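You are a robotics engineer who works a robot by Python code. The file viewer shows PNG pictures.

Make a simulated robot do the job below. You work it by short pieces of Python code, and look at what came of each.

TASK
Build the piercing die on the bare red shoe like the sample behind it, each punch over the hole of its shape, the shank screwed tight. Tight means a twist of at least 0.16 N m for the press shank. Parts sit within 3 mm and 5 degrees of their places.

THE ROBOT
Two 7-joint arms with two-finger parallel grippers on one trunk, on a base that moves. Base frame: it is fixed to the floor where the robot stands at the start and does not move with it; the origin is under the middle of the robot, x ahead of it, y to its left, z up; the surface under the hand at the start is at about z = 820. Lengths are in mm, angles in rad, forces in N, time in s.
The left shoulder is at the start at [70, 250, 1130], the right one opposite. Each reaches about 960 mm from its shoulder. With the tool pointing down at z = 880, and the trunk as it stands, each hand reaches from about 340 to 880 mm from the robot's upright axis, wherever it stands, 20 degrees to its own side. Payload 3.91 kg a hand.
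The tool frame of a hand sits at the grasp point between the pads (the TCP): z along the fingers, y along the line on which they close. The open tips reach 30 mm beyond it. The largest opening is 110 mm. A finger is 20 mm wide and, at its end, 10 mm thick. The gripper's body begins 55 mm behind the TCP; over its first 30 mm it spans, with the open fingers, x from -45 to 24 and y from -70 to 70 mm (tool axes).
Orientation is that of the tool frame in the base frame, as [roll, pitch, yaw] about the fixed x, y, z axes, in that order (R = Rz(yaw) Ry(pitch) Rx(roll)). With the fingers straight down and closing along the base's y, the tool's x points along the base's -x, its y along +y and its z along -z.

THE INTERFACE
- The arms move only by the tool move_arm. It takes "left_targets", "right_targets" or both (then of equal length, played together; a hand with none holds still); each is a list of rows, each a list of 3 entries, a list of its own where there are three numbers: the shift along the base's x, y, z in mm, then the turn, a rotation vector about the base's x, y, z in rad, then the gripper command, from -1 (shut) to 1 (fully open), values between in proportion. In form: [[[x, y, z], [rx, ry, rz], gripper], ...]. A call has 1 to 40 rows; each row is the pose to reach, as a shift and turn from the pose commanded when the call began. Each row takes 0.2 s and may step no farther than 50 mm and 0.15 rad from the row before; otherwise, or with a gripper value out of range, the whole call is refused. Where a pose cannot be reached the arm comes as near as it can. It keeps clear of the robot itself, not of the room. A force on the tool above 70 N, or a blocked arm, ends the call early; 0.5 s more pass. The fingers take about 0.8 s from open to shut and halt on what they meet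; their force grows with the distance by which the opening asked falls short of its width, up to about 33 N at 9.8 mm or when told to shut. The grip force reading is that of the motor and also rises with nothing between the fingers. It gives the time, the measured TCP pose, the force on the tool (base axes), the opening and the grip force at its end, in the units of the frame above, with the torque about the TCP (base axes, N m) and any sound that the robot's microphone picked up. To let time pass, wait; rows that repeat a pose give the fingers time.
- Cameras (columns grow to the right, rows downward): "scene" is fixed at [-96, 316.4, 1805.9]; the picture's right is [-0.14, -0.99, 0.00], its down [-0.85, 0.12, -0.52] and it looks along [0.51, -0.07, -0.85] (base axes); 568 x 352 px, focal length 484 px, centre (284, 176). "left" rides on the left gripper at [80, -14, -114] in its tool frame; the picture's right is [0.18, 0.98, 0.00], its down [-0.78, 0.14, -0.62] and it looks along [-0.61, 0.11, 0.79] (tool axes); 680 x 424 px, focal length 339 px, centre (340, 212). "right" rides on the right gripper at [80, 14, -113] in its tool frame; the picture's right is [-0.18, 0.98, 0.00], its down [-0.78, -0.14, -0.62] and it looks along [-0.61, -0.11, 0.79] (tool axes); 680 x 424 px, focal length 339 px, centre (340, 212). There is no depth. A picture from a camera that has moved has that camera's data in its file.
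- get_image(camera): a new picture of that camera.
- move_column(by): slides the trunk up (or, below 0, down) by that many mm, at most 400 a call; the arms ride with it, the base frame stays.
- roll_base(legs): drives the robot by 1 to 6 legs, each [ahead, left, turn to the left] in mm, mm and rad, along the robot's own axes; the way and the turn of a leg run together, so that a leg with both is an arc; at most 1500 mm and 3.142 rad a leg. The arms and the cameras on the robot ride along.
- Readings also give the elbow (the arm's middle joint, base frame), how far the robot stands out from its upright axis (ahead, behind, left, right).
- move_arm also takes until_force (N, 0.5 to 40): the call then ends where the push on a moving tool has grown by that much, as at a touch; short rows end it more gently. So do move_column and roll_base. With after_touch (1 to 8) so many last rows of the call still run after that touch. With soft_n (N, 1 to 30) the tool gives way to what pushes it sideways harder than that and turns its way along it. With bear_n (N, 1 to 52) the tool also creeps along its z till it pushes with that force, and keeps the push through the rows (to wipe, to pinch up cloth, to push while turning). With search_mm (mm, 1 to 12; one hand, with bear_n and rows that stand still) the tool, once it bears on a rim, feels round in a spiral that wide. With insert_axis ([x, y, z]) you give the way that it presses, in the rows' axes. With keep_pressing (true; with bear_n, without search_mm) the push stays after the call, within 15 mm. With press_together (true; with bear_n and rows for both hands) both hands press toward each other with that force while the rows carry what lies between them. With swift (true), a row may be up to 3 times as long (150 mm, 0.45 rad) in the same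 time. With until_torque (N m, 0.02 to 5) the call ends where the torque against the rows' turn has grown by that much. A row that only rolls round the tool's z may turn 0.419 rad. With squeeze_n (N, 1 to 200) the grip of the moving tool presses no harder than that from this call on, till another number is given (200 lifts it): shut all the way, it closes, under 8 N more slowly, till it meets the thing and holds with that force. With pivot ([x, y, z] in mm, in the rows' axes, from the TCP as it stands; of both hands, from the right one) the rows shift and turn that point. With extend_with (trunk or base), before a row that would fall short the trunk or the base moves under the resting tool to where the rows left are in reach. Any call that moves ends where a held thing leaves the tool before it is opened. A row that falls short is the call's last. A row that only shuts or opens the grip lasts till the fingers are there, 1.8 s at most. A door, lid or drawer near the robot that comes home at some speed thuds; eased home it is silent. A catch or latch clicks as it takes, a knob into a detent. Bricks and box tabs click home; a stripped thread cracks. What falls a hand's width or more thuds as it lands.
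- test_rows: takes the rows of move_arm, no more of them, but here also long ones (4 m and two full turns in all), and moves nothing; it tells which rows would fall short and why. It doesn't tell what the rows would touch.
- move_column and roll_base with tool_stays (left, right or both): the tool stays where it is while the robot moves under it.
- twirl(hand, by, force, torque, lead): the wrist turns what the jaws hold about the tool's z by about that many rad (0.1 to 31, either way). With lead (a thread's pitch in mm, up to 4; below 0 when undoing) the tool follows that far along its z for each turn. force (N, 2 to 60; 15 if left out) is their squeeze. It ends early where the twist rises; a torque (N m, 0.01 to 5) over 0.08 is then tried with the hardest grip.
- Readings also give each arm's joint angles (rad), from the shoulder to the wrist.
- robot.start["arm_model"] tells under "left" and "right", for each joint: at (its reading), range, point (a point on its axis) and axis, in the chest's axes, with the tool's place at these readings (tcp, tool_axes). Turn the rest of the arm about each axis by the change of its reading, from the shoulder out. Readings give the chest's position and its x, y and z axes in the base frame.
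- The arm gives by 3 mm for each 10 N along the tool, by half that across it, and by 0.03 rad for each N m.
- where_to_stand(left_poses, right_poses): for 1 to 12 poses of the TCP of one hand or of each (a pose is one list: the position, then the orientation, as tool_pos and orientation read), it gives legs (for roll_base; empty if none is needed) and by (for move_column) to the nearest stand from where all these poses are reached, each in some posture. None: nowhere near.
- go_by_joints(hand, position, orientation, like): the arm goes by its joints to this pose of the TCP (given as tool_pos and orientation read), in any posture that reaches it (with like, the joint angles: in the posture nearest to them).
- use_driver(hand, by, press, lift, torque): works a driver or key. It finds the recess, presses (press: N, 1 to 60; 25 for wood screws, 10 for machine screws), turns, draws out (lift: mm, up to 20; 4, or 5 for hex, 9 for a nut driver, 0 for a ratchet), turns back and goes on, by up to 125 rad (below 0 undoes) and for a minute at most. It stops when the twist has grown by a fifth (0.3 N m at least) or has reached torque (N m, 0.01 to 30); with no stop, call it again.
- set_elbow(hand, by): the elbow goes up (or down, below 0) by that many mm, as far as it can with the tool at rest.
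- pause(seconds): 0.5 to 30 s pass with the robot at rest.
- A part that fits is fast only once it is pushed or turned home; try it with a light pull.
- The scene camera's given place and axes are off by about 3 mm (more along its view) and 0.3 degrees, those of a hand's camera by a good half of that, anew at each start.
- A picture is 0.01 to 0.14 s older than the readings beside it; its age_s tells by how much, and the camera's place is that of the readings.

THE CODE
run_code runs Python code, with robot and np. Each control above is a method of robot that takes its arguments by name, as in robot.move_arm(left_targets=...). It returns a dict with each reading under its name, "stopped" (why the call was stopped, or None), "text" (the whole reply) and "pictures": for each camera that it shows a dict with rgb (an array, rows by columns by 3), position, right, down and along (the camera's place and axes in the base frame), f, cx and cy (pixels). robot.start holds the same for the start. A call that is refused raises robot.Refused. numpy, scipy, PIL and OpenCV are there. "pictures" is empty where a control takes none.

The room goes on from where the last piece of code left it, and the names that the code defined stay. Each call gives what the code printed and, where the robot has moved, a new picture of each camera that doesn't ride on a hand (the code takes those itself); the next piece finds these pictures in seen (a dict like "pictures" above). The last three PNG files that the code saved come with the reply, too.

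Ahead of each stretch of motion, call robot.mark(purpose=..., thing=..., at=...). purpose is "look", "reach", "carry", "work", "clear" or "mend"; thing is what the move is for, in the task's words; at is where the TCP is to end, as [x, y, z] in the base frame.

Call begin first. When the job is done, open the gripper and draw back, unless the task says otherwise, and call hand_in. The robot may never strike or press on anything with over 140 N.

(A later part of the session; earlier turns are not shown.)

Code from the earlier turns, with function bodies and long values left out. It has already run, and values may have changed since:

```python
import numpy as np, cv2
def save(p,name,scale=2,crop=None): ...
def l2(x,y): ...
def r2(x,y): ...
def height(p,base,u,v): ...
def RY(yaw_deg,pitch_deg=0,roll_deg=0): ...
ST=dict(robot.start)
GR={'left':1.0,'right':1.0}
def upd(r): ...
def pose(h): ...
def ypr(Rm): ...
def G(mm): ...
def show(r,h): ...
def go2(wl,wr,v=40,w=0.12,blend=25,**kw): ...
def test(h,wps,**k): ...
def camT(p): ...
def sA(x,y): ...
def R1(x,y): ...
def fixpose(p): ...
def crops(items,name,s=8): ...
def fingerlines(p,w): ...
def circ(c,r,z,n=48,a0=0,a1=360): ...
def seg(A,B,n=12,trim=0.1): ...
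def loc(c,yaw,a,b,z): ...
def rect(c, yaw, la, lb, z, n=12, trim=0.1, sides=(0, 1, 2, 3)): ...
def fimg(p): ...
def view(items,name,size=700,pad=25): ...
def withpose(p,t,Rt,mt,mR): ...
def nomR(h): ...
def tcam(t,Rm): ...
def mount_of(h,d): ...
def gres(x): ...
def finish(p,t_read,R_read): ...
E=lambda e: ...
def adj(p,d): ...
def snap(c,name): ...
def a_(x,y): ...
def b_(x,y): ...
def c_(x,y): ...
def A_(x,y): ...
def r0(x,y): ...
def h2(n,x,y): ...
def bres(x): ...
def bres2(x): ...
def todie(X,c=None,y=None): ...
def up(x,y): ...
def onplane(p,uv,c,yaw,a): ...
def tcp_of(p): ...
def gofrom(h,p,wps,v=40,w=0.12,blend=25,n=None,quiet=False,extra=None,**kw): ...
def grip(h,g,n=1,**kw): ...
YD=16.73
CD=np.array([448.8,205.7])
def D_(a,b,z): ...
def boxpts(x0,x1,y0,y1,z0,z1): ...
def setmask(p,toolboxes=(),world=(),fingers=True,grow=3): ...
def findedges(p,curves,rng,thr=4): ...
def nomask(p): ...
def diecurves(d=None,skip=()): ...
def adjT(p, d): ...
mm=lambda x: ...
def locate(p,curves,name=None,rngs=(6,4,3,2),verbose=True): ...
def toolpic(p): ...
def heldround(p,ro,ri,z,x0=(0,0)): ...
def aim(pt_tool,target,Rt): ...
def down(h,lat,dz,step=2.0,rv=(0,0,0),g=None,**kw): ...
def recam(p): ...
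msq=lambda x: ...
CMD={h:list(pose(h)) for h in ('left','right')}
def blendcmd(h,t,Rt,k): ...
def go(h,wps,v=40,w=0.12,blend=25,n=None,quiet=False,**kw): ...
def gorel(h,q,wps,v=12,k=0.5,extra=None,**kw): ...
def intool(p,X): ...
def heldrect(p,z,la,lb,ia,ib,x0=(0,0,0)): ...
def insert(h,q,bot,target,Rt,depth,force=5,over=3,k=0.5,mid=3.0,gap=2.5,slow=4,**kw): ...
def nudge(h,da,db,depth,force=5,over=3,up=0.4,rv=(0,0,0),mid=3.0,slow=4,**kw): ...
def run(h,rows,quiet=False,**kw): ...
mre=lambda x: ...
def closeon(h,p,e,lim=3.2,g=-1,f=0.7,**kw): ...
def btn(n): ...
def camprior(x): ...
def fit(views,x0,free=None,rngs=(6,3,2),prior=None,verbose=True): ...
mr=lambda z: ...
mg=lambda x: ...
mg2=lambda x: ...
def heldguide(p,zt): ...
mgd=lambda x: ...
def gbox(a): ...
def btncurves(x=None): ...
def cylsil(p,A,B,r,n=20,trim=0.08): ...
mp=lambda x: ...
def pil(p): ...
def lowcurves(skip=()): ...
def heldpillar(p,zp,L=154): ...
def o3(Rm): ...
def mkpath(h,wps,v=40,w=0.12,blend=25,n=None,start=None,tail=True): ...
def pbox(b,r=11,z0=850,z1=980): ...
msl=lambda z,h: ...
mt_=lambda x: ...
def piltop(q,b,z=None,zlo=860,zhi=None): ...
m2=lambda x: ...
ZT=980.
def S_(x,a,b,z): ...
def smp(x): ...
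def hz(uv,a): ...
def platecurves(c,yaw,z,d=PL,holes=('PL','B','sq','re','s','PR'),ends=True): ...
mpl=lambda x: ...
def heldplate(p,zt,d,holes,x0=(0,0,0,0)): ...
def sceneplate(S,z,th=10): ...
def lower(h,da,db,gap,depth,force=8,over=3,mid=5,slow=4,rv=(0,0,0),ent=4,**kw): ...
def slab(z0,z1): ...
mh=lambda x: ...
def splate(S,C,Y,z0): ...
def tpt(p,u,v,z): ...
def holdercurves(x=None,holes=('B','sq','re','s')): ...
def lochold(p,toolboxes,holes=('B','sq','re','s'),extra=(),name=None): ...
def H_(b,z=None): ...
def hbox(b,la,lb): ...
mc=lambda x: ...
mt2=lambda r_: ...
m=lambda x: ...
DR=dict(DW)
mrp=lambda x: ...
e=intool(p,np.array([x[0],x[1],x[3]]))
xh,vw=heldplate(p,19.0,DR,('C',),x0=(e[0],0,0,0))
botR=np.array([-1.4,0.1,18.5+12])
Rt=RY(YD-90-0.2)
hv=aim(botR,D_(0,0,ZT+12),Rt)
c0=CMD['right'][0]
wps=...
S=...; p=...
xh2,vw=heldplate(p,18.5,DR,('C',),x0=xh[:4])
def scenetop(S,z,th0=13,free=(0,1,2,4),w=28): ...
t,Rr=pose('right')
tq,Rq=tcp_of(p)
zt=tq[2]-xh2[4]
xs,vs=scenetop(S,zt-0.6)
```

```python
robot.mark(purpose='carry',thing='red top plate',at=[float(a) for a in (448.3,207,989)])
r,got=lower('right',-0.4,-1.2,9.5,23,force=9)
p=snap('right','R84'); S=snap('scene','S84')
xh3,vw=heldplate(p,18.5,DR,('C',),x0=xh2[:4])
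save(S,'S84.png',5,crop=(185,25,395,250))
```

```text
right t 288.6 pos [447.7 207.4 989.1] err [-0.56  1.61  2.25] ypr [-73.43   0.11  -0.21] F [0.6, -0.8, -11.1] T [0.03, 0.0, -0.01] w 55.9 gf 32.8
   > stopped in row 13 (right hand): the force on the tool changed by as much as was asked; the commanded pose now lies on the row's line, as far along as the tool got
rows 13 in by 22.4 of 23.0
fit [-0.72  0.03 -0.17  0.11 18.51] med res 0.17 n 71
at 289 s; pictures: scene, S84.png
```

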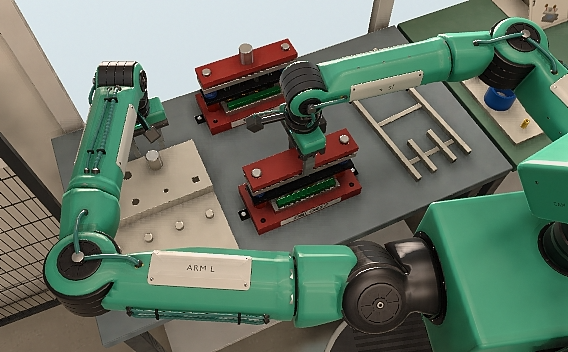

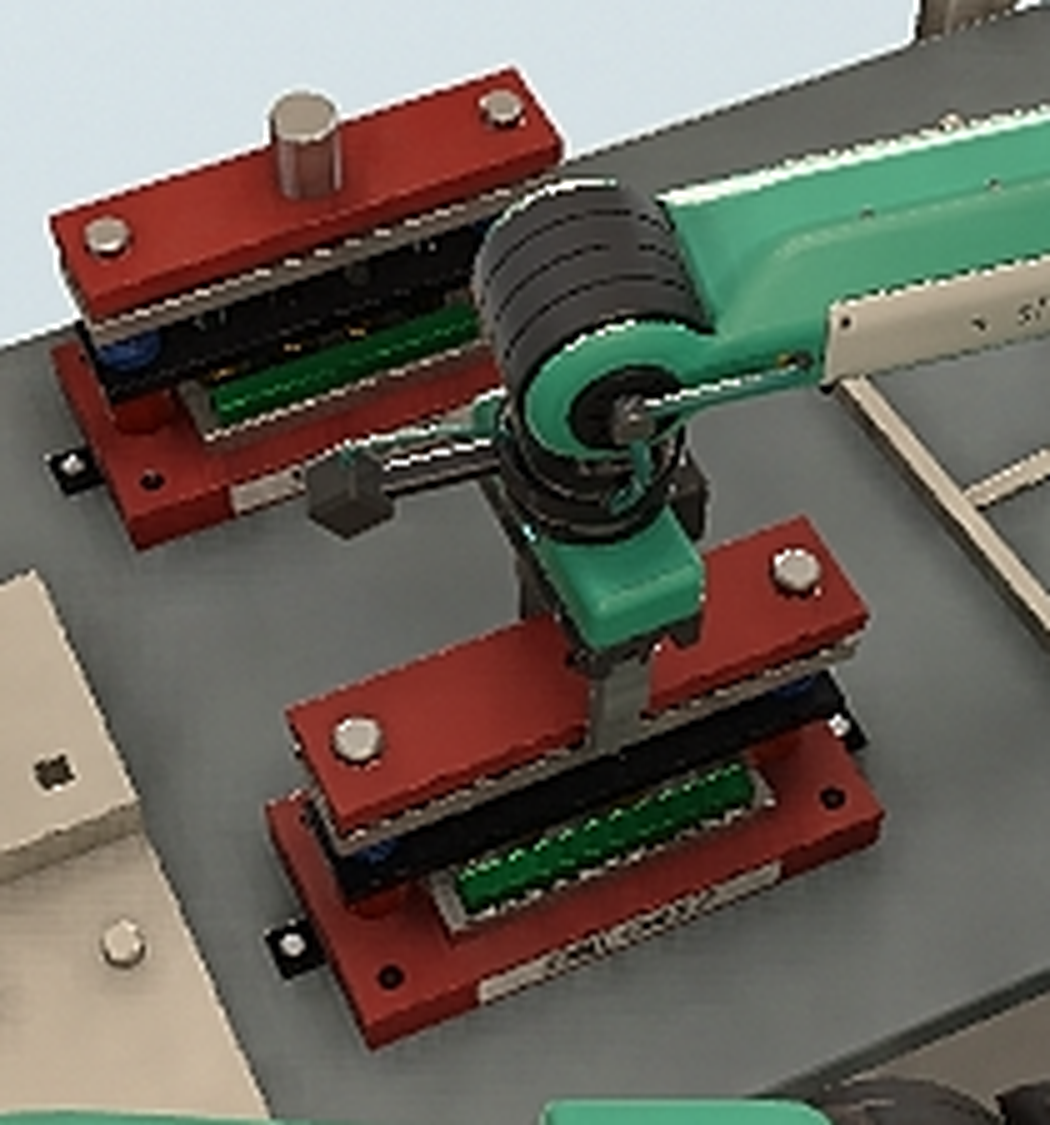

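```python
c0=CMD['right'][0].copy()
park=np.array([520,-110,1060.])
wps=[(c0+[0,0,52],None,None),(park,RY(YD-90+25),None)]
ok=test('right',wps,v=40)['text'].startswith('every')
if ok:
    robot.mark(purpose='clear',thing='red top plate',at=[float(a) for a in park])
    r=run('right',[[[0,0,-1.0],[0,0,0],G(72)]]*2)
    r=go('right',wps,v=40)
    S=snap('scene','S85'); save(S,'S85.png',5,crop=(185,25,395,250))
    xs,vs=scenetop(S,969.5,free=(0,1,2,3,4))
    xs,vs=scenetop(S,969.5,free=(1,2,3,4))
```

```text
14 rows: every row is in reach
right t 289.2 pos [447.4 207.5 987.5] err [-0.75  1.39 -0.6 ] ypr [-73.43   0.11  -0.21] F [0.1, 0.3, 1.2] T [0.03, -0.01, -0.03] w 71.9 gf 0.0
right t 292.4 pos [ 519.  -110.3 1059.9] err [-1.  -0.3 -0.1] ypr [-48.22  -0.4   -0.03] F [-0.2, -0.1, 0.1] T [0.0, -0.01, -0.05] w 71.9 gf 0.0
fit [  8.64  -5.62  -0.05 956.83  18.39] med res 0.14 n 140
fit [  0.     0.74  -0.14 971.63  17.05] med res 0.20 n 142
at 292 s; pictures: scene, S85.png
```

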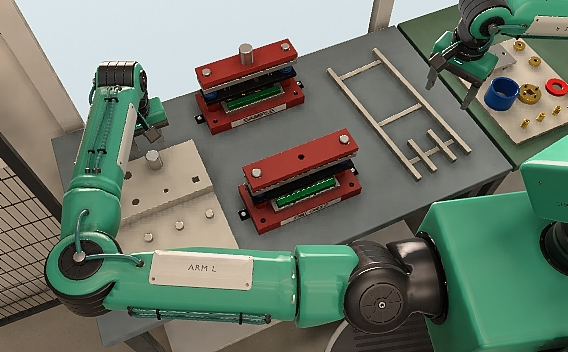

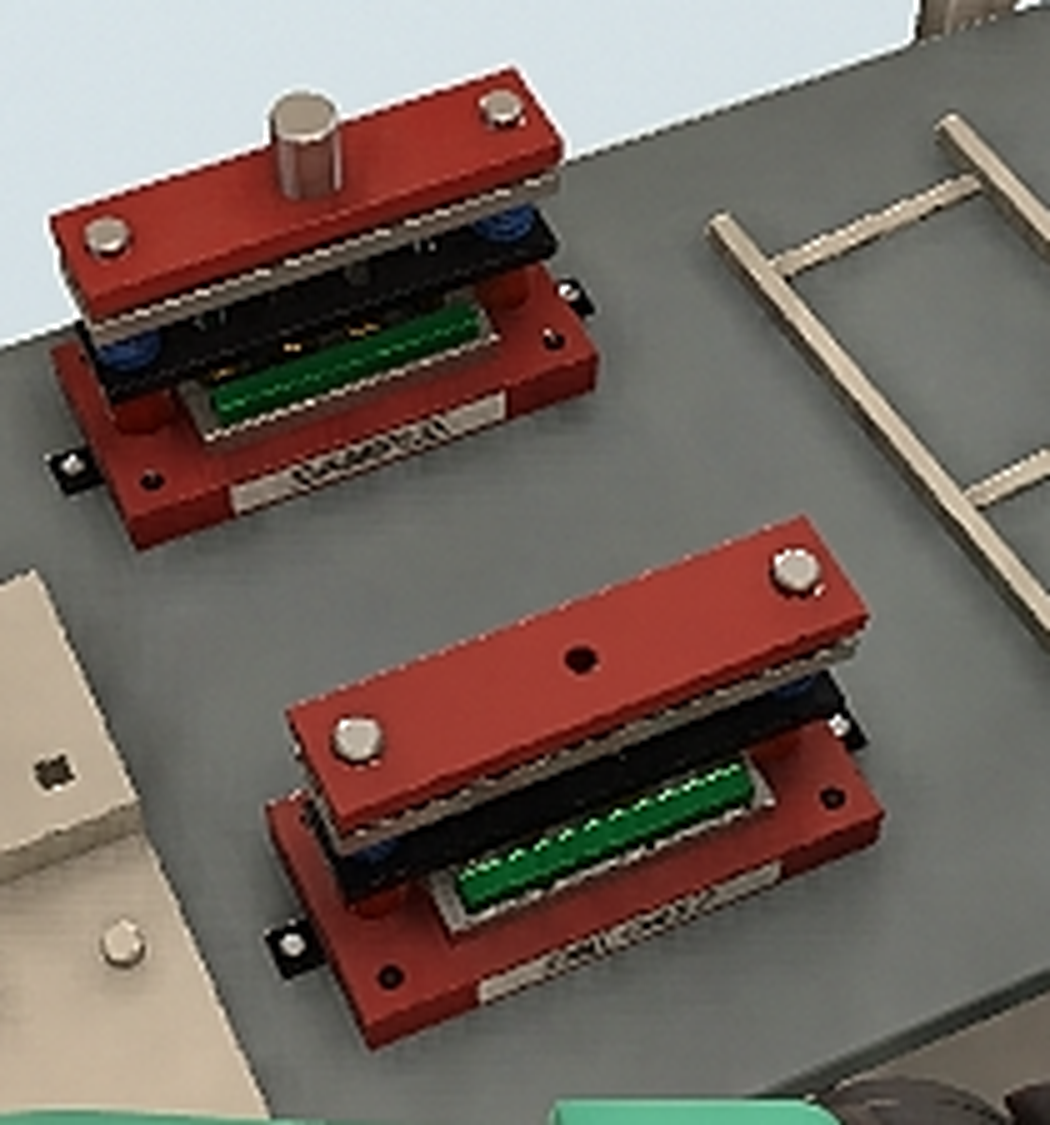

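```python
l=snap('left','L85'); setmask(l)
def mshank(pic):
    return lambda x:[circ(x[:2],x[3],x[2],36)]+list(cylsil(pic,np.array([x[0],x[1],863]),np.array([x[0],x[1],x[2]-3]),x[3]))
xk=fit([(l,mshank(l))],[546.6,527.7,896,13],free=[0,1,3],rngs=(5,3,2))
xk2=fit([(l,mshank(l)),(S,mshank(S))],xk,rngs=(3,2,1.5))
view([(l,mshank(l)(xk2)),(S,mshank(S)(xk2))],'v.png',size=800)
print(pose('left')[0],tcp_of(l)[0],CMD['left'][0],ST['left_joints'] if 'left_joints' in ST else [k for k in ST])
```

```text
fit [547.65 527.88 896.    14.4 ] med res 0.48 n 66
fit [546.4  526.75 898.4   14.52] med res 0.34 n 140
[547.  527.4 949.6] [546.62 527.7  950.56] [546.62 527.69 949.99] ['stopped', 'text', 't', 'left_tool_pos', 'left_orientation', 'left_wrist_force', 'left_torque', 'left_grip_width', 'left_finger_force', 'left_joint angles', 'left_elbow', 'right_tool_pos', 'right_orientation', 'right_wrist_force', 'right_torque', 'right_grip_width', 'right_finger_force', 'right_joint angles', 'right_elbow', 'trunk travel left (down, up)', 'robot x, y, heading', 'stands out', 'chest position', 'chest axes', 'pictures', 'arm_model', 'taken', "right joints allow a turn about the tool's z of", "left joints allow a turn about the tool's z of", 'stopped in row 11 (left hand)', 'left_mean force', 'right_mean force', 'stopped in row 8 (left hand)', 'stopped in row 7 (left hand)', 'stopped in row 8 (right hand)', 'stopped in row 10 (right hand)', 'stopped in row 11 (right hand)', 'left hand out of reach, approached as far as the arm can', 'stopped in row 15 (left hand)', 'right hand out of reach, approached as far as the arm can', 'stopped in row 28 (right hand)', 'stopped in row 26 (left hand)', 'stopped in row 20 (right hand)', 'stopped in row 18 (left hand)', 'stopped in row 13 (right hand)']
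at 292 s; pictures: v.png
```

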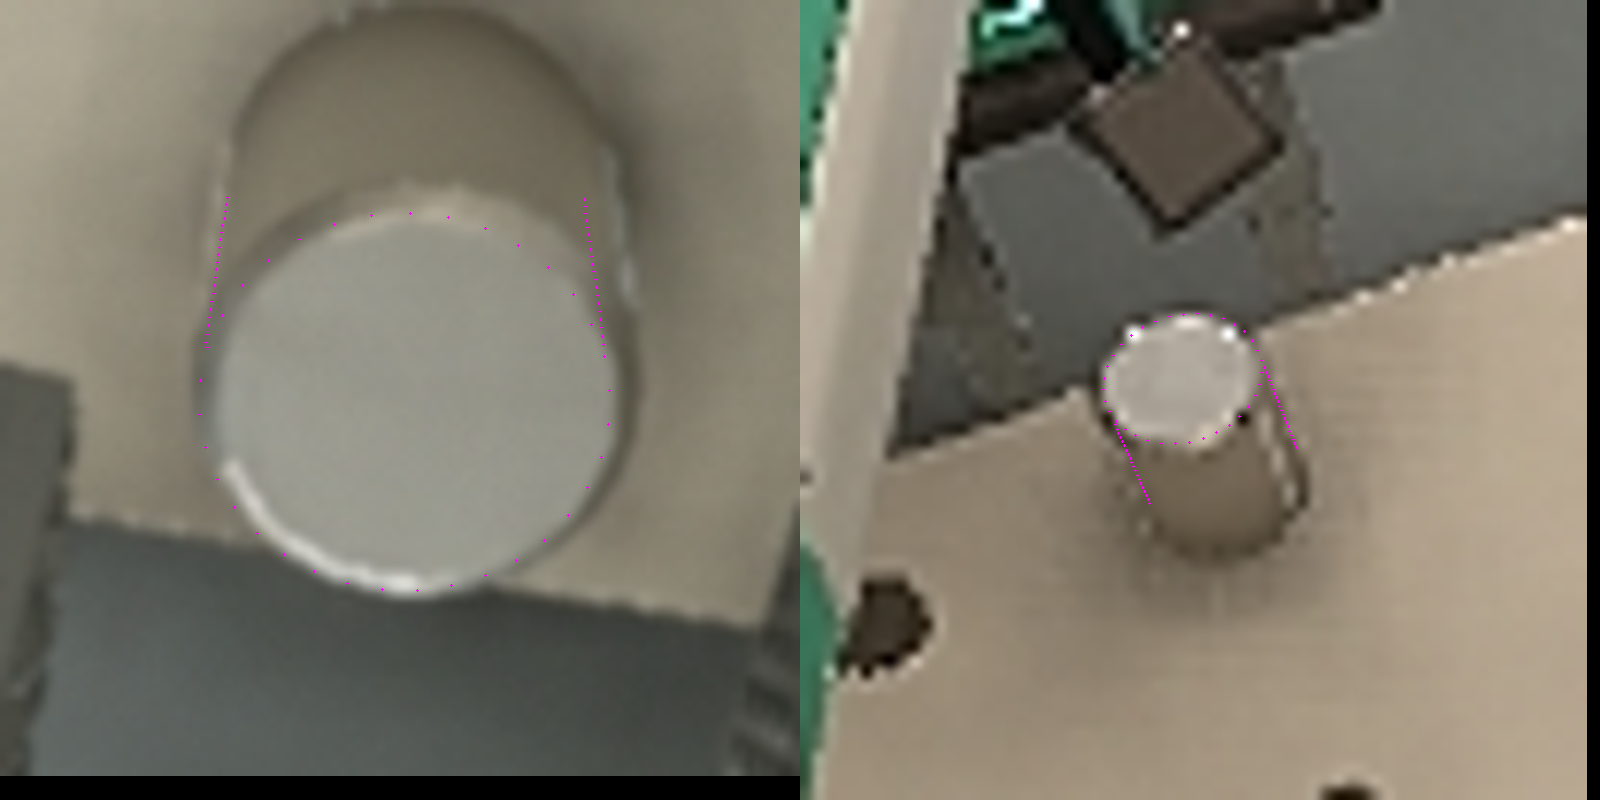

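```python
def mshank2(pic,ch=1.5):
    def m(x):
        c=np.array(pic['position'])[:2]-x[:2];a=np.degrees(np.arctan2(c[1],c[0]))
        return [circ(x[:2],x[3]-ch,x[2],16,a-60,a+60),circ(x[:2],x[3],x[2]-ch,8,a+85,a+125),circ(x[:2],x[3],x[2]-ch,8,a-125,a-85),circ(x[:2],x[3]-ch,x[2],8,a+155,a+205),circ(x[:2],x[3],x[4],16,a-65,a+65)]
    return m
xk=fit([(l,mshank2(l))],[546.6,526.6,897,15.8,860],free=[0,1,2,3],rngs=(4,3,2))
xk2=fit([(l,mshank2(l)),(S,mshank2(S))],xk,rngs=(2,1.5))
view([(l,mshank2(l)(xk2)),(S,mshank2(S)(xk2))],'v.png',size=800,pad=8)
print(ST['left_joint angles'],ST["left joints allow a turn about the tool's z of"])
print([ (j['range']) for j in robot.start['arm_model']['left']['joints']] if 'joints' in robot.start['arm_model']['left'] else robot.start['arm_model']['left'])
```

```text
fit [544.97 526.74 899.2   15.26 860.  ] med res 0.30 n 52
fit [544.99 526.78 899.17  15.25 859.74] med res 0.27 n 109
[-0.81, 1.707, 0.791, 1.602, 1.662, -1.539, 0.419] [3.316, -2.443]
{'at': [-0.59097, 1.49016, 1.04283, 1.90171, 1.65579, -2.0162, 0.2892], 'range': [[-1.15192, 2.96706], [-0.40143, 2.56563], [-2.56563, 2.56563], [0.03491, 2.51327], [-2.86234, 2.86234], [-2.00713, 2.00713], [-3.00197, 3.00197]], 'point': [[66.5, 172.3, 0.9], [66.5, 247.9, 1.0], [61.2, 367.5, -6.8], [66.6, 648.0, -16.3], [173.7, 636.7, 36.8], [390.7, 571.6, 146.1], [391.0, 571.7, 91.1]], 'axis': [[0.0, -1.0, -0.0019], [0.8321, 0.001, -0.5546], [0.0447, -0.9969, 0.0652], [0.4403, -0.0389, -0.897], [-0.8626, 0.2588, -0.4347], [-0.2856, -0.9584, -0.0039], [-0.0052, -0.0025, 1.0]], 'slides': [False, False, False, False, False, False, False], 'tcp': [391.7, 572.0, -43.9], 'tool_axes': [[-1.0, 0.0003, -0.0052], [0.0003, 1.0, 0.0025], [0.0052, 0.0025, -1.0]]}
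at 292 s; pictures: v.png
```

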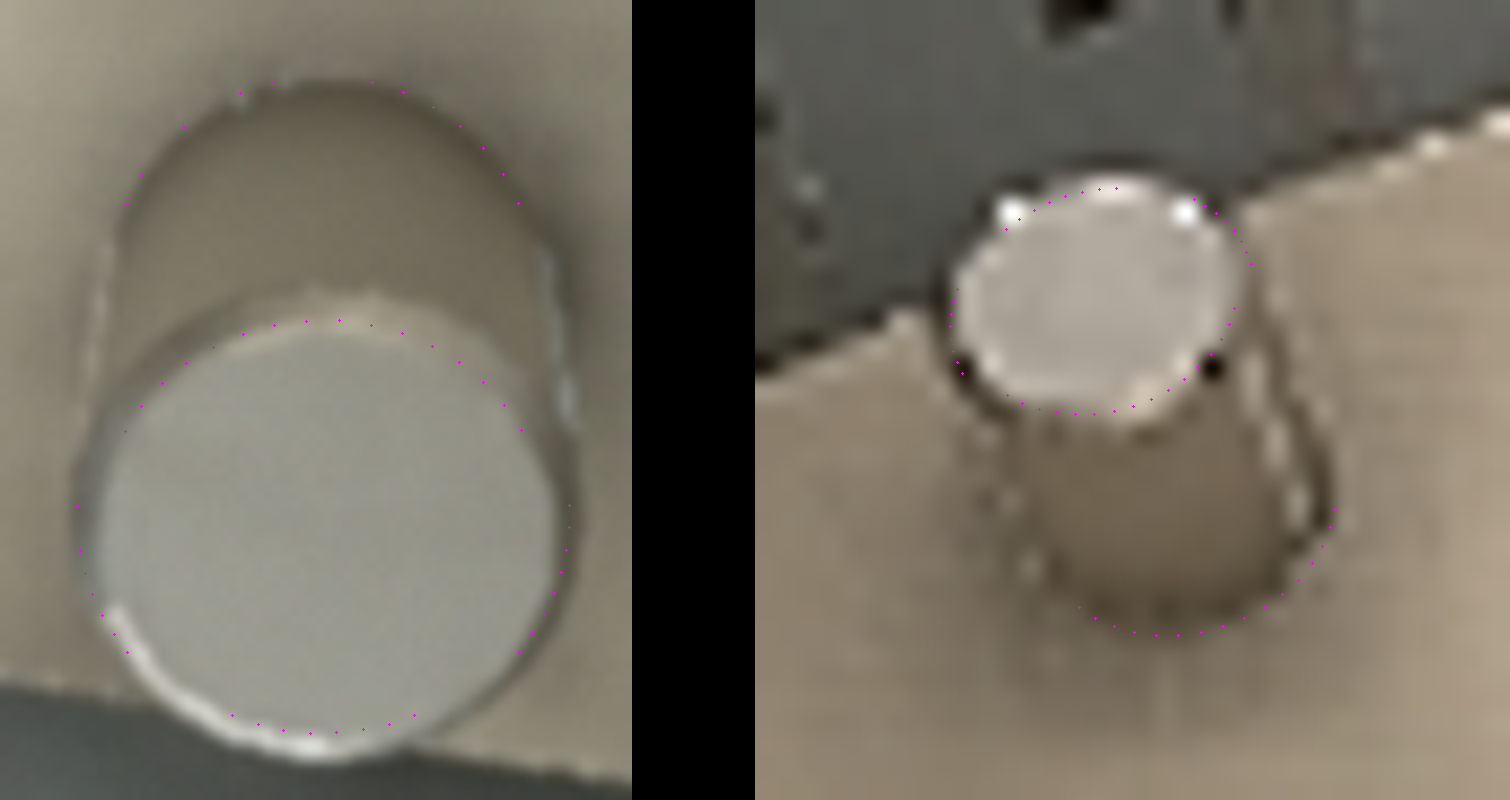

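```python
tg=np.array([545.0,526.9,899.0]); Rg=RY(YD)
wps=[(tg+[0,0,32],Rg,G(46)),(tg,Rg,G(46))]
if test('left',wps)['text'].startswith('every'):
    robot.mark(purpose='reach',thing='press shank',at=[float(a) for a in tg])
    r=gorel('left',l,wps,v=13,until_force=8)
    l=snap('left','L86'); setmask(l)
    xk3=fit([(l,mshank2(l))],[545,526.9,899.6,15.8,860],free=[0,1,2,3],rngs=(5,3,2))
    e=intool(l,np.array(xk3[:3]));print('in tool',e)
    view([(l,mshank2(l)(xk3))],'v.png',size=900,pad=30)
```

```text
5 rows: every row is in reach
left t 295.0 pos [545.4 527.3 898.9] err [0.4  0.41 0.19] ypr [16.94 -0.11 -0.15] F [0.7, 0.2, 0.0] T [0.01, -0.01, -0.03] w 45.4 gf 0.1
fit [545.59 527.36 900.5   15.48 860.  ] med res 0.23 n 53
in tool [-0.01 -0.47 -1.65]
at 295 s; pictures: scene, v.png
```

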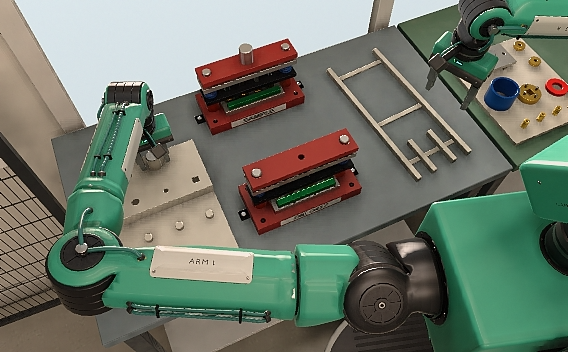

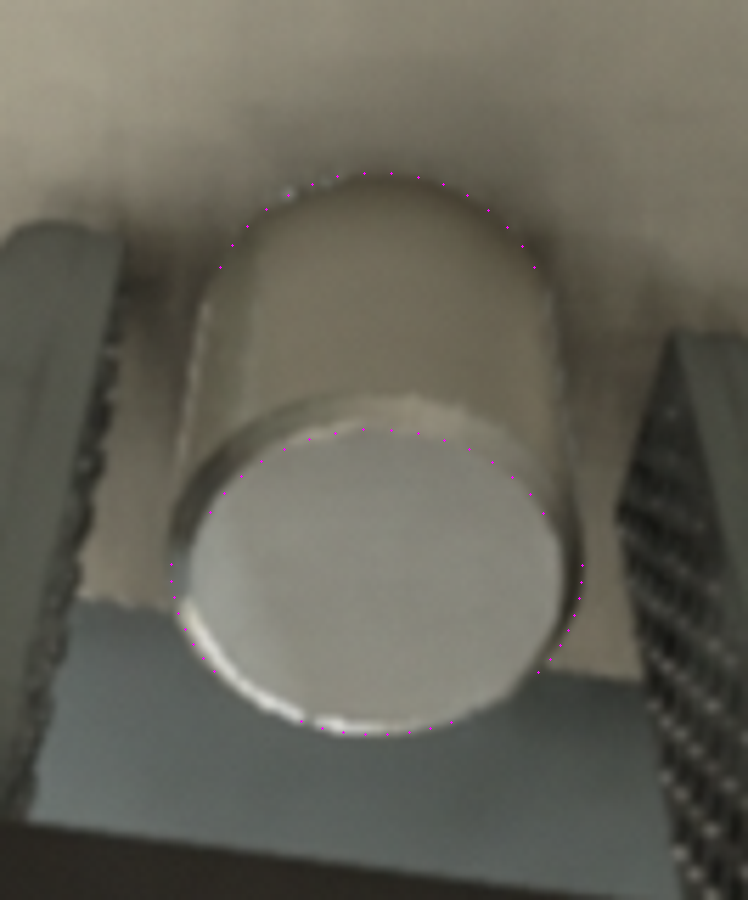

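```python
r=closeon('left',l,e,squeeze_n=200)
l=snap('left','L87'); setmask(l)
xk4=fit([(l,mshank2(l))],xk3,free=[0,1,2,3],rngs=(4,3,2))
e=intool(l,np.array(xk4[:3]));print('in tool',e)
c0=CMD['left'][0].copy()
hv=aim(np.array([e[0],e[1],39.0]),H_(0,1003),RY(YD));print(hv)
wps=[(c0+[0,0,45],None,None),(np.array([520,440,1040.]),None,None),(np.r_[hv[:2]+[12,45],1056],RY(YD),None),(hv,RY(YD),None)]
print(test('left',wps,v=36,blend=15))
```

```text
left t 295.6 pos [544.3 526.9 898.7] err [-0.81  0.31 -0.02] ypr [16.82 -0.06  0.26] F [0.6, 0.0, 0.1] T [0.0, 0.02, -0.01] w 31.7 gf 33.2
fit [544.87 526.77 900.36  15.58 860.  ] med res 0.22 n 39
in tool [-0.17 -0.02 -1.16]
[ 448.91  205.93 1042.  ]
16 rows: every row is in reach
{'stopped': None, 'text': 'every row is in reach', 'every row is in reach': '', 'pictures': {}}
at 296 s; pictures: scene
```

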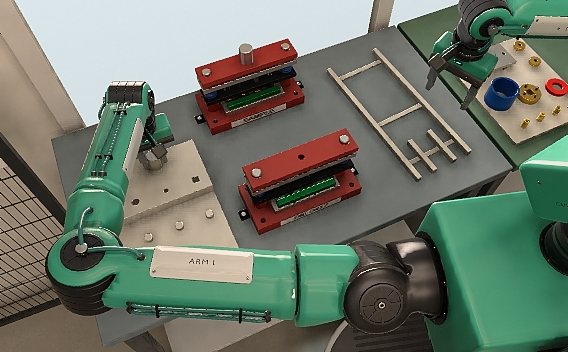

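```python
robot.mark(purpose='carry',thing='press shank',at=[float(a) for a in hv])
r=go('left',wps,v=34,blend=15)
l=snap('left','L88'); S=snap('scene','S88')
save(l,'L88.png',1.6); save(S,'S88.png',7,crop=(235,90,375,220))
```

```text
left t 299.1 pos [ 450.2  205.6 1041.6] err [ 1.29 -0.33 -0.4 ] ypr [16.82 -0.06 -0.09] F [0.5, 0.8, -1.6] T [0.02, -0.02, -0.02] w 31.7 gf 32.9
at 299 s; pictures: scene, L88.png, S88.png
```

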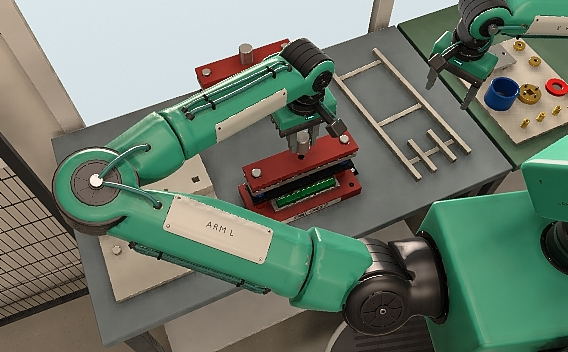

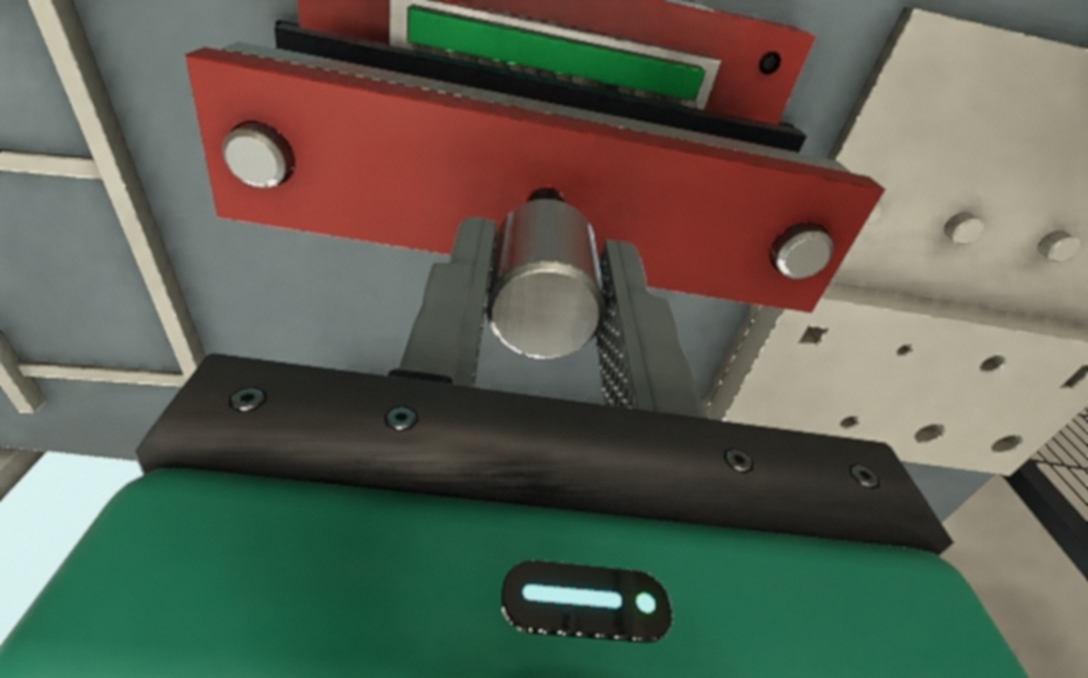

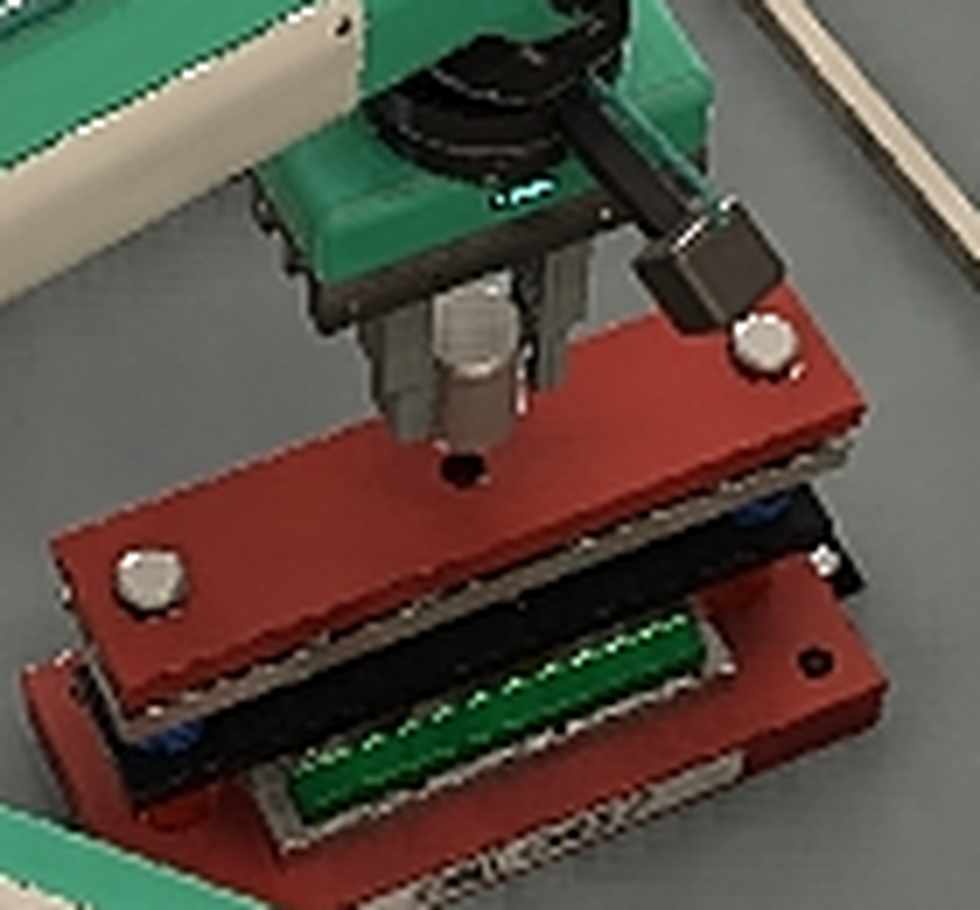

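```python
setmask(l,[np.r_[circ((0,0),17,-2),circ((0,0),17,39)]],grow=2)
def mtop(x):
    C=rect(x[:2],x[2],x[4],240,x[3],40,0.02,sides=(0,2))+rect(x[:2],x[2],x[4],240,x[3],16,0.08,sides=(1,3))
    C+=[circ(loc(x[:2],x[2],0,b,0),x[5],x[6],24) for b in (100,-100)]
    return C
xt=fit([(l,mtop)],[449,206,YD,970,56,8.5,980],free=[0,1,2,3,4,5],rngs=(5,3,2))
print('plate centre in die',todie(np.r_[xt[:2],xt[3]],CD,YD),'in tool',intool(l,np.r_[xt[:2],xt[3]]))
view([(l,mtop(xt)+[circ(xt[:2],6.3,xt[3]-1,30)])],'v.png',size=1700,pad=8)
l2=dict(l); setmask(l2); tq,Rq=tcp_of(l)
xk5=fit([(l2,lambda x:mshank2(l2)(x))],[tq[0],tq[1],tq[2]+1,15.6,tq[2]-39],free=[0,1,2,3,4],prior=lambda x:np.array([(x[2]-x[4]-40.2)/0.2,(x[3]-15.6)/0.1]),rngs=(4,3,2))
print('shank top in tool',intool(l,xk5[:3]),'offset to hole',todie(xk5[:3],CD,YD)-todie(np.r_[xt[:2],xt[3]],CD,YD))
view([(l2,mshank2(l2)(xk5)+[circ(xt[:2],6.3,xt[3]-1,30),circ(xt[:2],7.3,xt[3],30)])],'v2.png',size=900,pad=8)
print(tq,ypr(Rq),CMD['left'][0],ST['left_joint angles'],ST["left joints allow a turn about the tool's z of"])
```

```text
fit [449.36 205.52  16.68 971.13  55.13   8.43 980.  ] med res 0.14 n 139
plate centre in die [  0.48  -0.33 971.13] in tool [-0.25 -0.11 71.01]
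fit [ 449.25  205.86 1043.26   15.59 1003.05] med res 0.22 n 42
shank top in tool [-0.1   0.01 -1.12] offset to hole [-0.01  0.36 72.13]
[ 449.15  205.82 1042.15] [16.87 -0.12 -0.18] [ 448.95  205.92 1041.99] [-0.639, 2.025, 0.892, 2.297, 1.969, -1.475, 1.319] [4.363, -1.745]
at 299 s; pictures: v.png, v2.png
```

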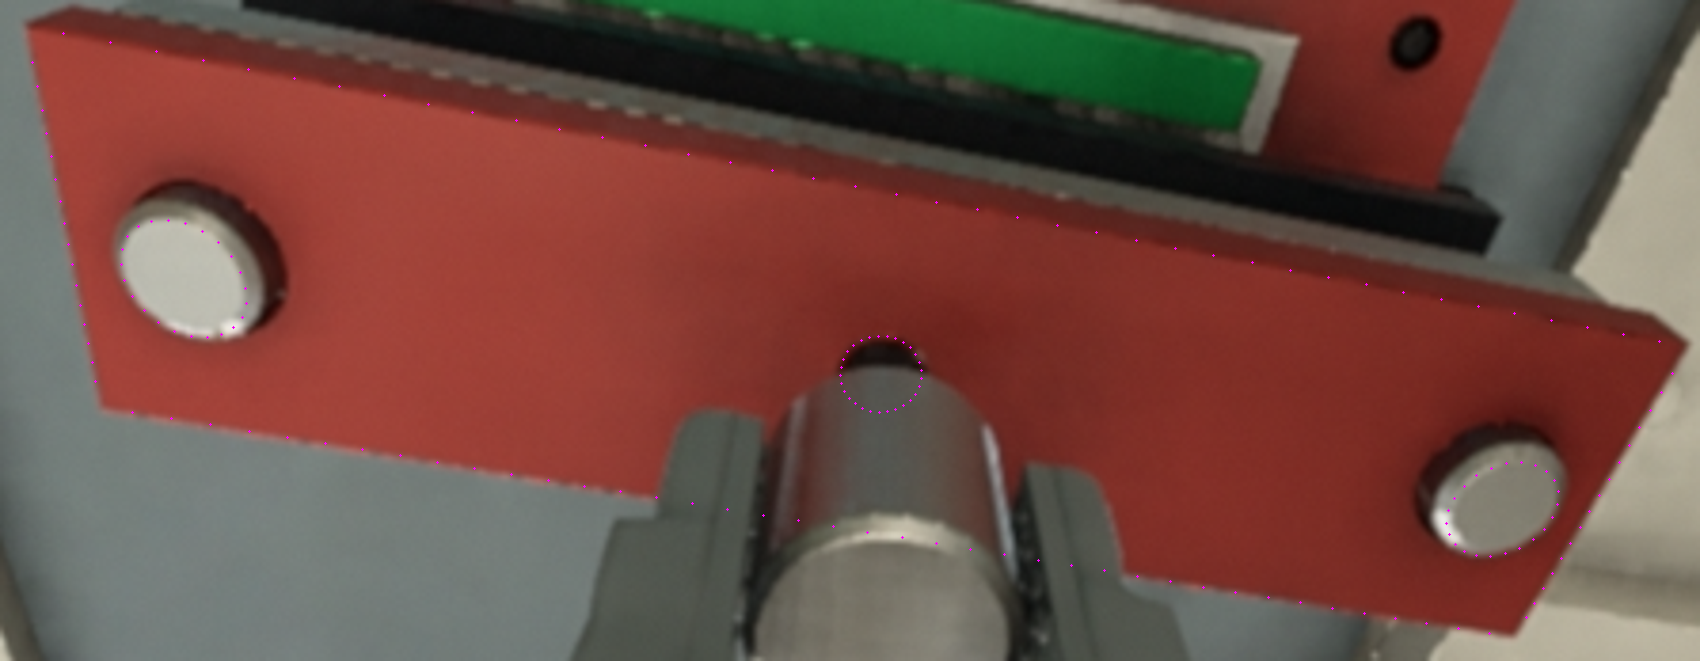

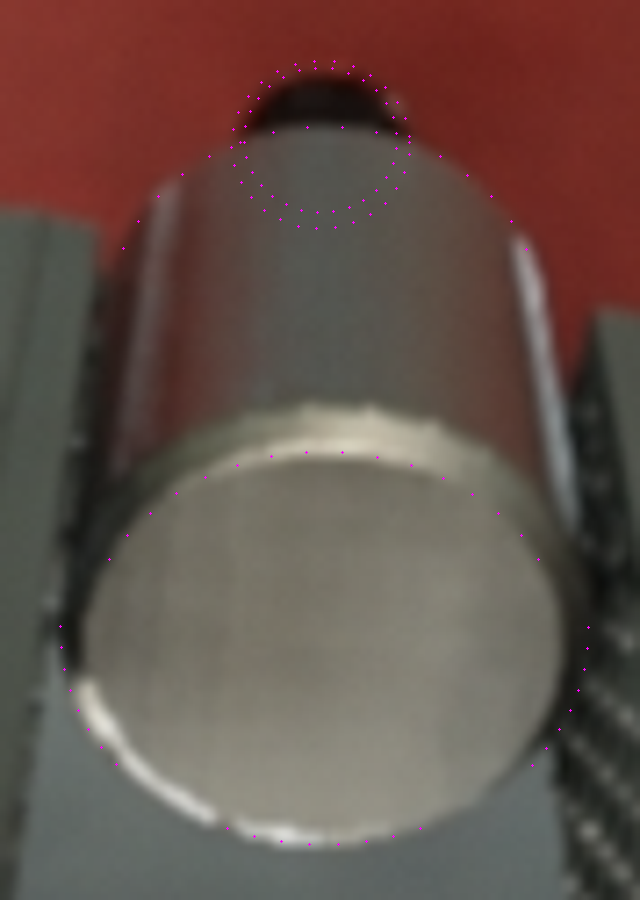

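```python
robot.mark(purpose='carry',thing='press shank',at=[449.3,205.8,1018.])
zs=[5,10,14,17]+list(np.arange(18.7,34.5,1.7))
d=loc((0,0),YD,0.1,0.0,0)
r=run('left',[[[float(d[0]),float(d[1]),-float(z)],[0,0,0],GR['left']] for z in zs],until_force=5)
l=snap('left','L89'); S=snap('scene','S89')
def shankstate(l,name=None,held=True,z0=None):
    la=dict(l); tq,Rq=tcp_of(l)
    setmask(la,[np.r_[circ((0,0),17,-6),circ((0,0),17,42)]],grow=2)
    xt_=fit([(la,mtop)],[449.3,205.5,YD,971,55.2,8.43,980],free=[0,1,2,3],rngs=(5,3,2))
    lb=dict(l); setmask(lb); z0=tq[2]+1 if z0 is None else z0
    xk_=fit([(lb,mshank2(lb))],[xt_[0],xt_[1],z0,15.6,z0-40.2],prior=lambda x:np.array([(x[2]-x[4]-40.2)/0.2,(x[3]-15.6)/0.1]),rngs=(6,4,3,2))
    print('shank top in tool',intool(l,xk_[:3]),'offset',(todie(xk_[:3],CD,YD)-todie(np.r_[xt_[:2],xt_[3]],CD,YD))[:2],'gap under shoulder %.1f'%(xk_[4]-xt_[3]),'plate z %.1f'%xt_[3])
    if name: view([(la,mtop(xt_)),(lb,mshank2(lb)(xk_))],name,size=900,pad=12)
    return xt_,xk_
shankstate(l,'v.png')
save(S,'S89.png',7,crop=(235,90,375,220))
```

```text
left t 301.8 pos [ 448.8  206.1 1018.6] err [-0.24  0.15 10.61] ypr [16.82  0.63 -0.03] F [-0.5, -0.1, -2.8] T [0.06, -0.12, 0.02] w 31.7 gf 32.9
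   > stopped in row 11 (left hand): the force on the tool changed by as much as was asked; the commanded pose now lies on the row's line, as far along as the tool got
fit [449.5  206.51  16.64 971.03  55.2    8.43 980.  ] med res 0.32 n 139
fit [ 449.    206.55 1020.19   15.6   979.99] med res 0.26 n 43
shank top in tool [ 0.33  0.15 -1.37] offset [-0.47  0.18] gap under shoulder 9.0 plate z 971.0
at 302 s; pictures: scene, v.png, S89.png
```

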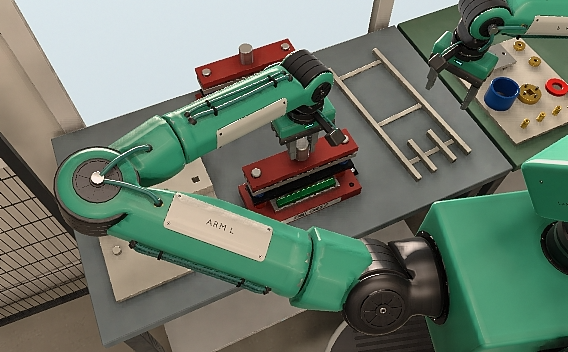

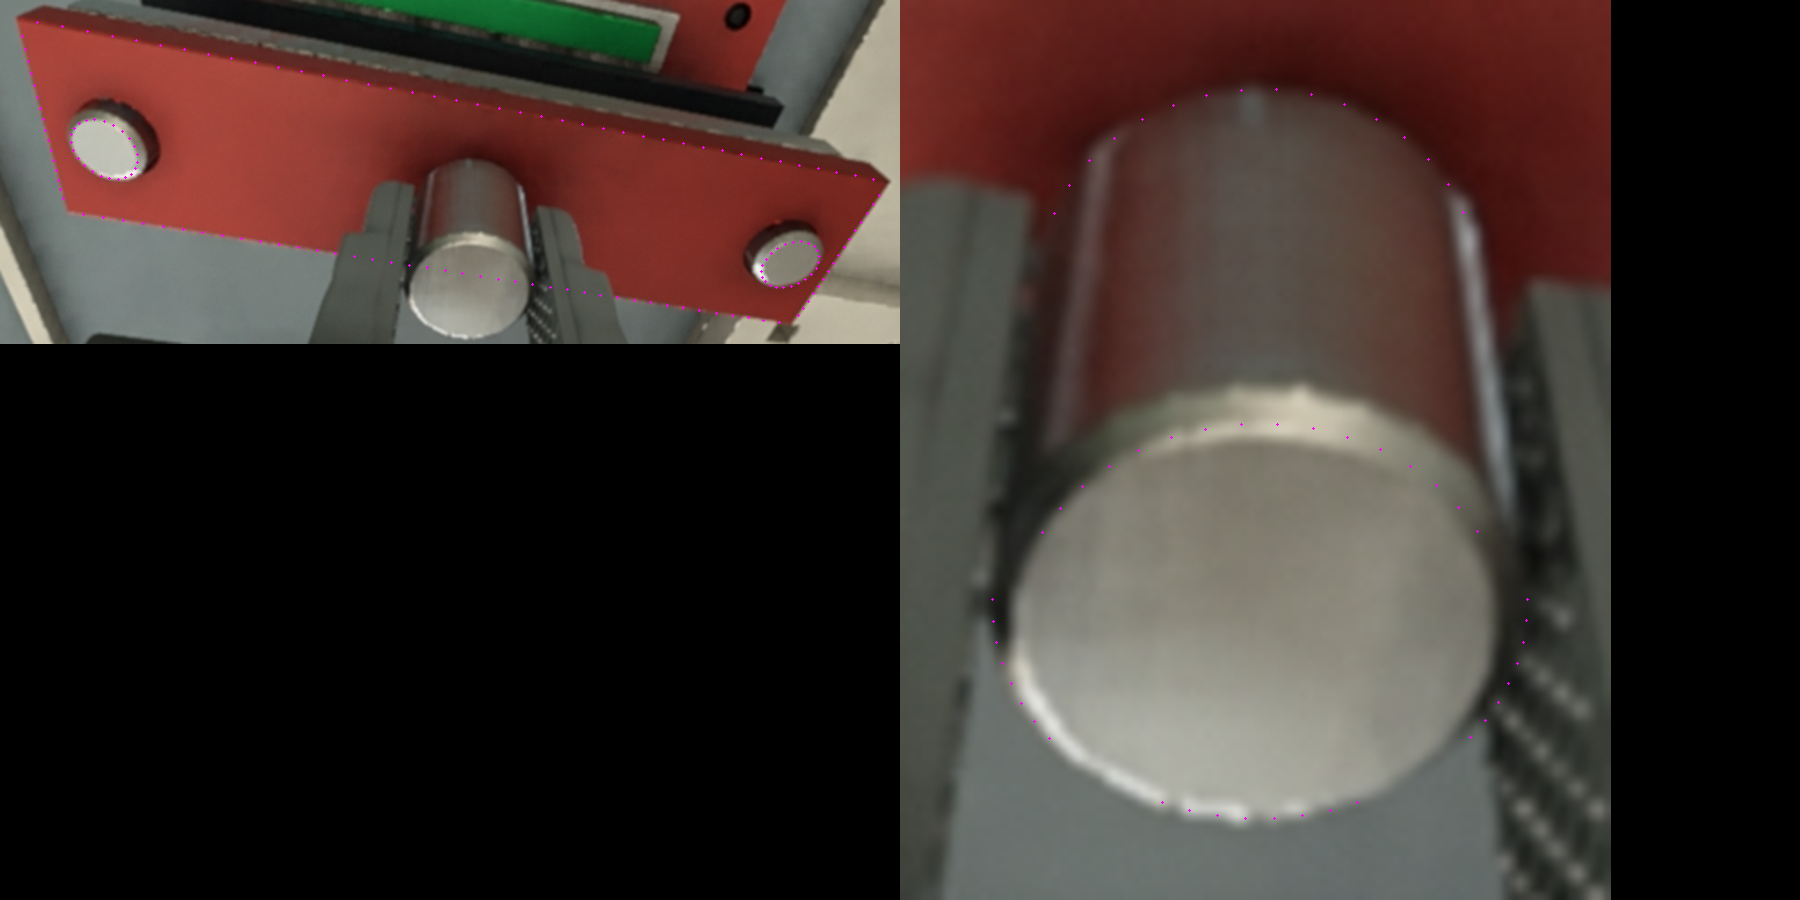

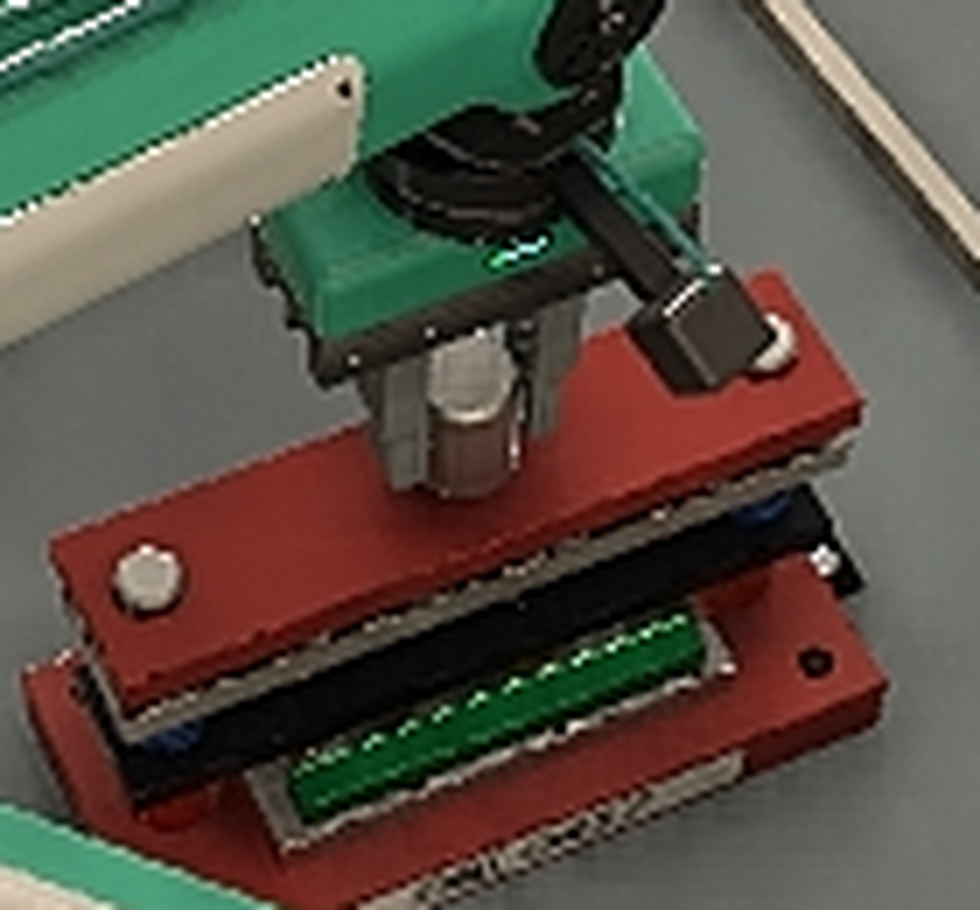

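```python
l=snap('left','L90')
print(pose('left')[0],ypr(pose('left')[1]),ypr(tcp_of(l)[1]),l.get('age_s'))
la=dict(l); setmask(la,[np.r_[circ((0,0),17,-6),circ((0,0),17,42)]],grow=2)
TOPC=mtop(xt)
q=locate(la,TOPC,'v.png'); print(fit.last)
q2=dict(q); setmask(q2)
xk_=fit([(q2,mshank2(q2))],[449.3,205.5,1020,15.6,980],prior=lambda x:np.array([(x[2]-x[4]-40.2)/0.2,(x[3]-15.6)/0.1]),rngs=(6,4,3,2))
print(todie(xk_[:3],CD,YD)-todie(np.r_[xt[:2],xt[3]],CD,YD), intool(q2,xk_[:3]))
print(r['text'])
```

```text
[ 448.8  206.1 1018.6] [16.82  0.63 -0.03] [16.87  0.51 -0.04] 0.022
loc d [-0.24 -0.88  0.2 ] [-0.02 -0.05 -0.  ] tcp die [   0.29   -0.17 1019.02] ypr [16.87  0.56 -0.07]
(np.float64(0.2938158195770835), 145)
fit [ 448.76  205.65 1020.43   15.6   980.23] med res 0.26 n 43
[-0.54  0.29 49.3 ] [ 0.33  0.13 -1.41]
t: 301.8
left_tool_pos: [448.8, 206.1, 1018.6]
left_orientation: [-3.141, 0.011, -2.848]
left_wrist_force: [-0.5, -0.1, -2.8]
left_torque: [0.06, -0.12, 0.02]
left_grip_width: 31.7
left_finger_force: 32.9
left_joint angles: [-0.665, 2.021, 0.855, 2.321, 1.908, -1.428, 1.333]
left_elbow: [240.6, 511.6, 1253.9]
right_tool_pos: [519.0, -110.0, 1060.2]
right_orientation: [3.138, -0.002, 2.298]
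right_wrist_force: [-0.9, 1.2, -0.2]
right_torque: [0.0, 0.04, 0.0]
right_grip_width: 71.9
right_finger_force: 0.1
right_joint angles: [1.792, 0.396, -1.45, 1.904, -1.314, 1.691, -0.761]
right_elbow: [485.1, -475.4, 1197.1]
left joints allow a turn about the tool's z of: [4.363, -1.92]
trunk travel left (down, up): [-551.0, 389.0]
robot x, y, heading: [45.1, -94.2, 0.005]
stands out: [531.0, 290.0, 686.0, 451.0]
chest position: [49.3, -91.9, 1113.9]
chest axes: [[1.0, 0.0024, -0.0034], [-0.0024, 1.0, -0.001], [0.0034, 0.001, 1.0]]
stopped in row 11 (left hand): the force on the tool changed by as much as was asked; the commanded pose now lies on the row's line, as far along as the tool got
at 302 s; pictures: v.png
```

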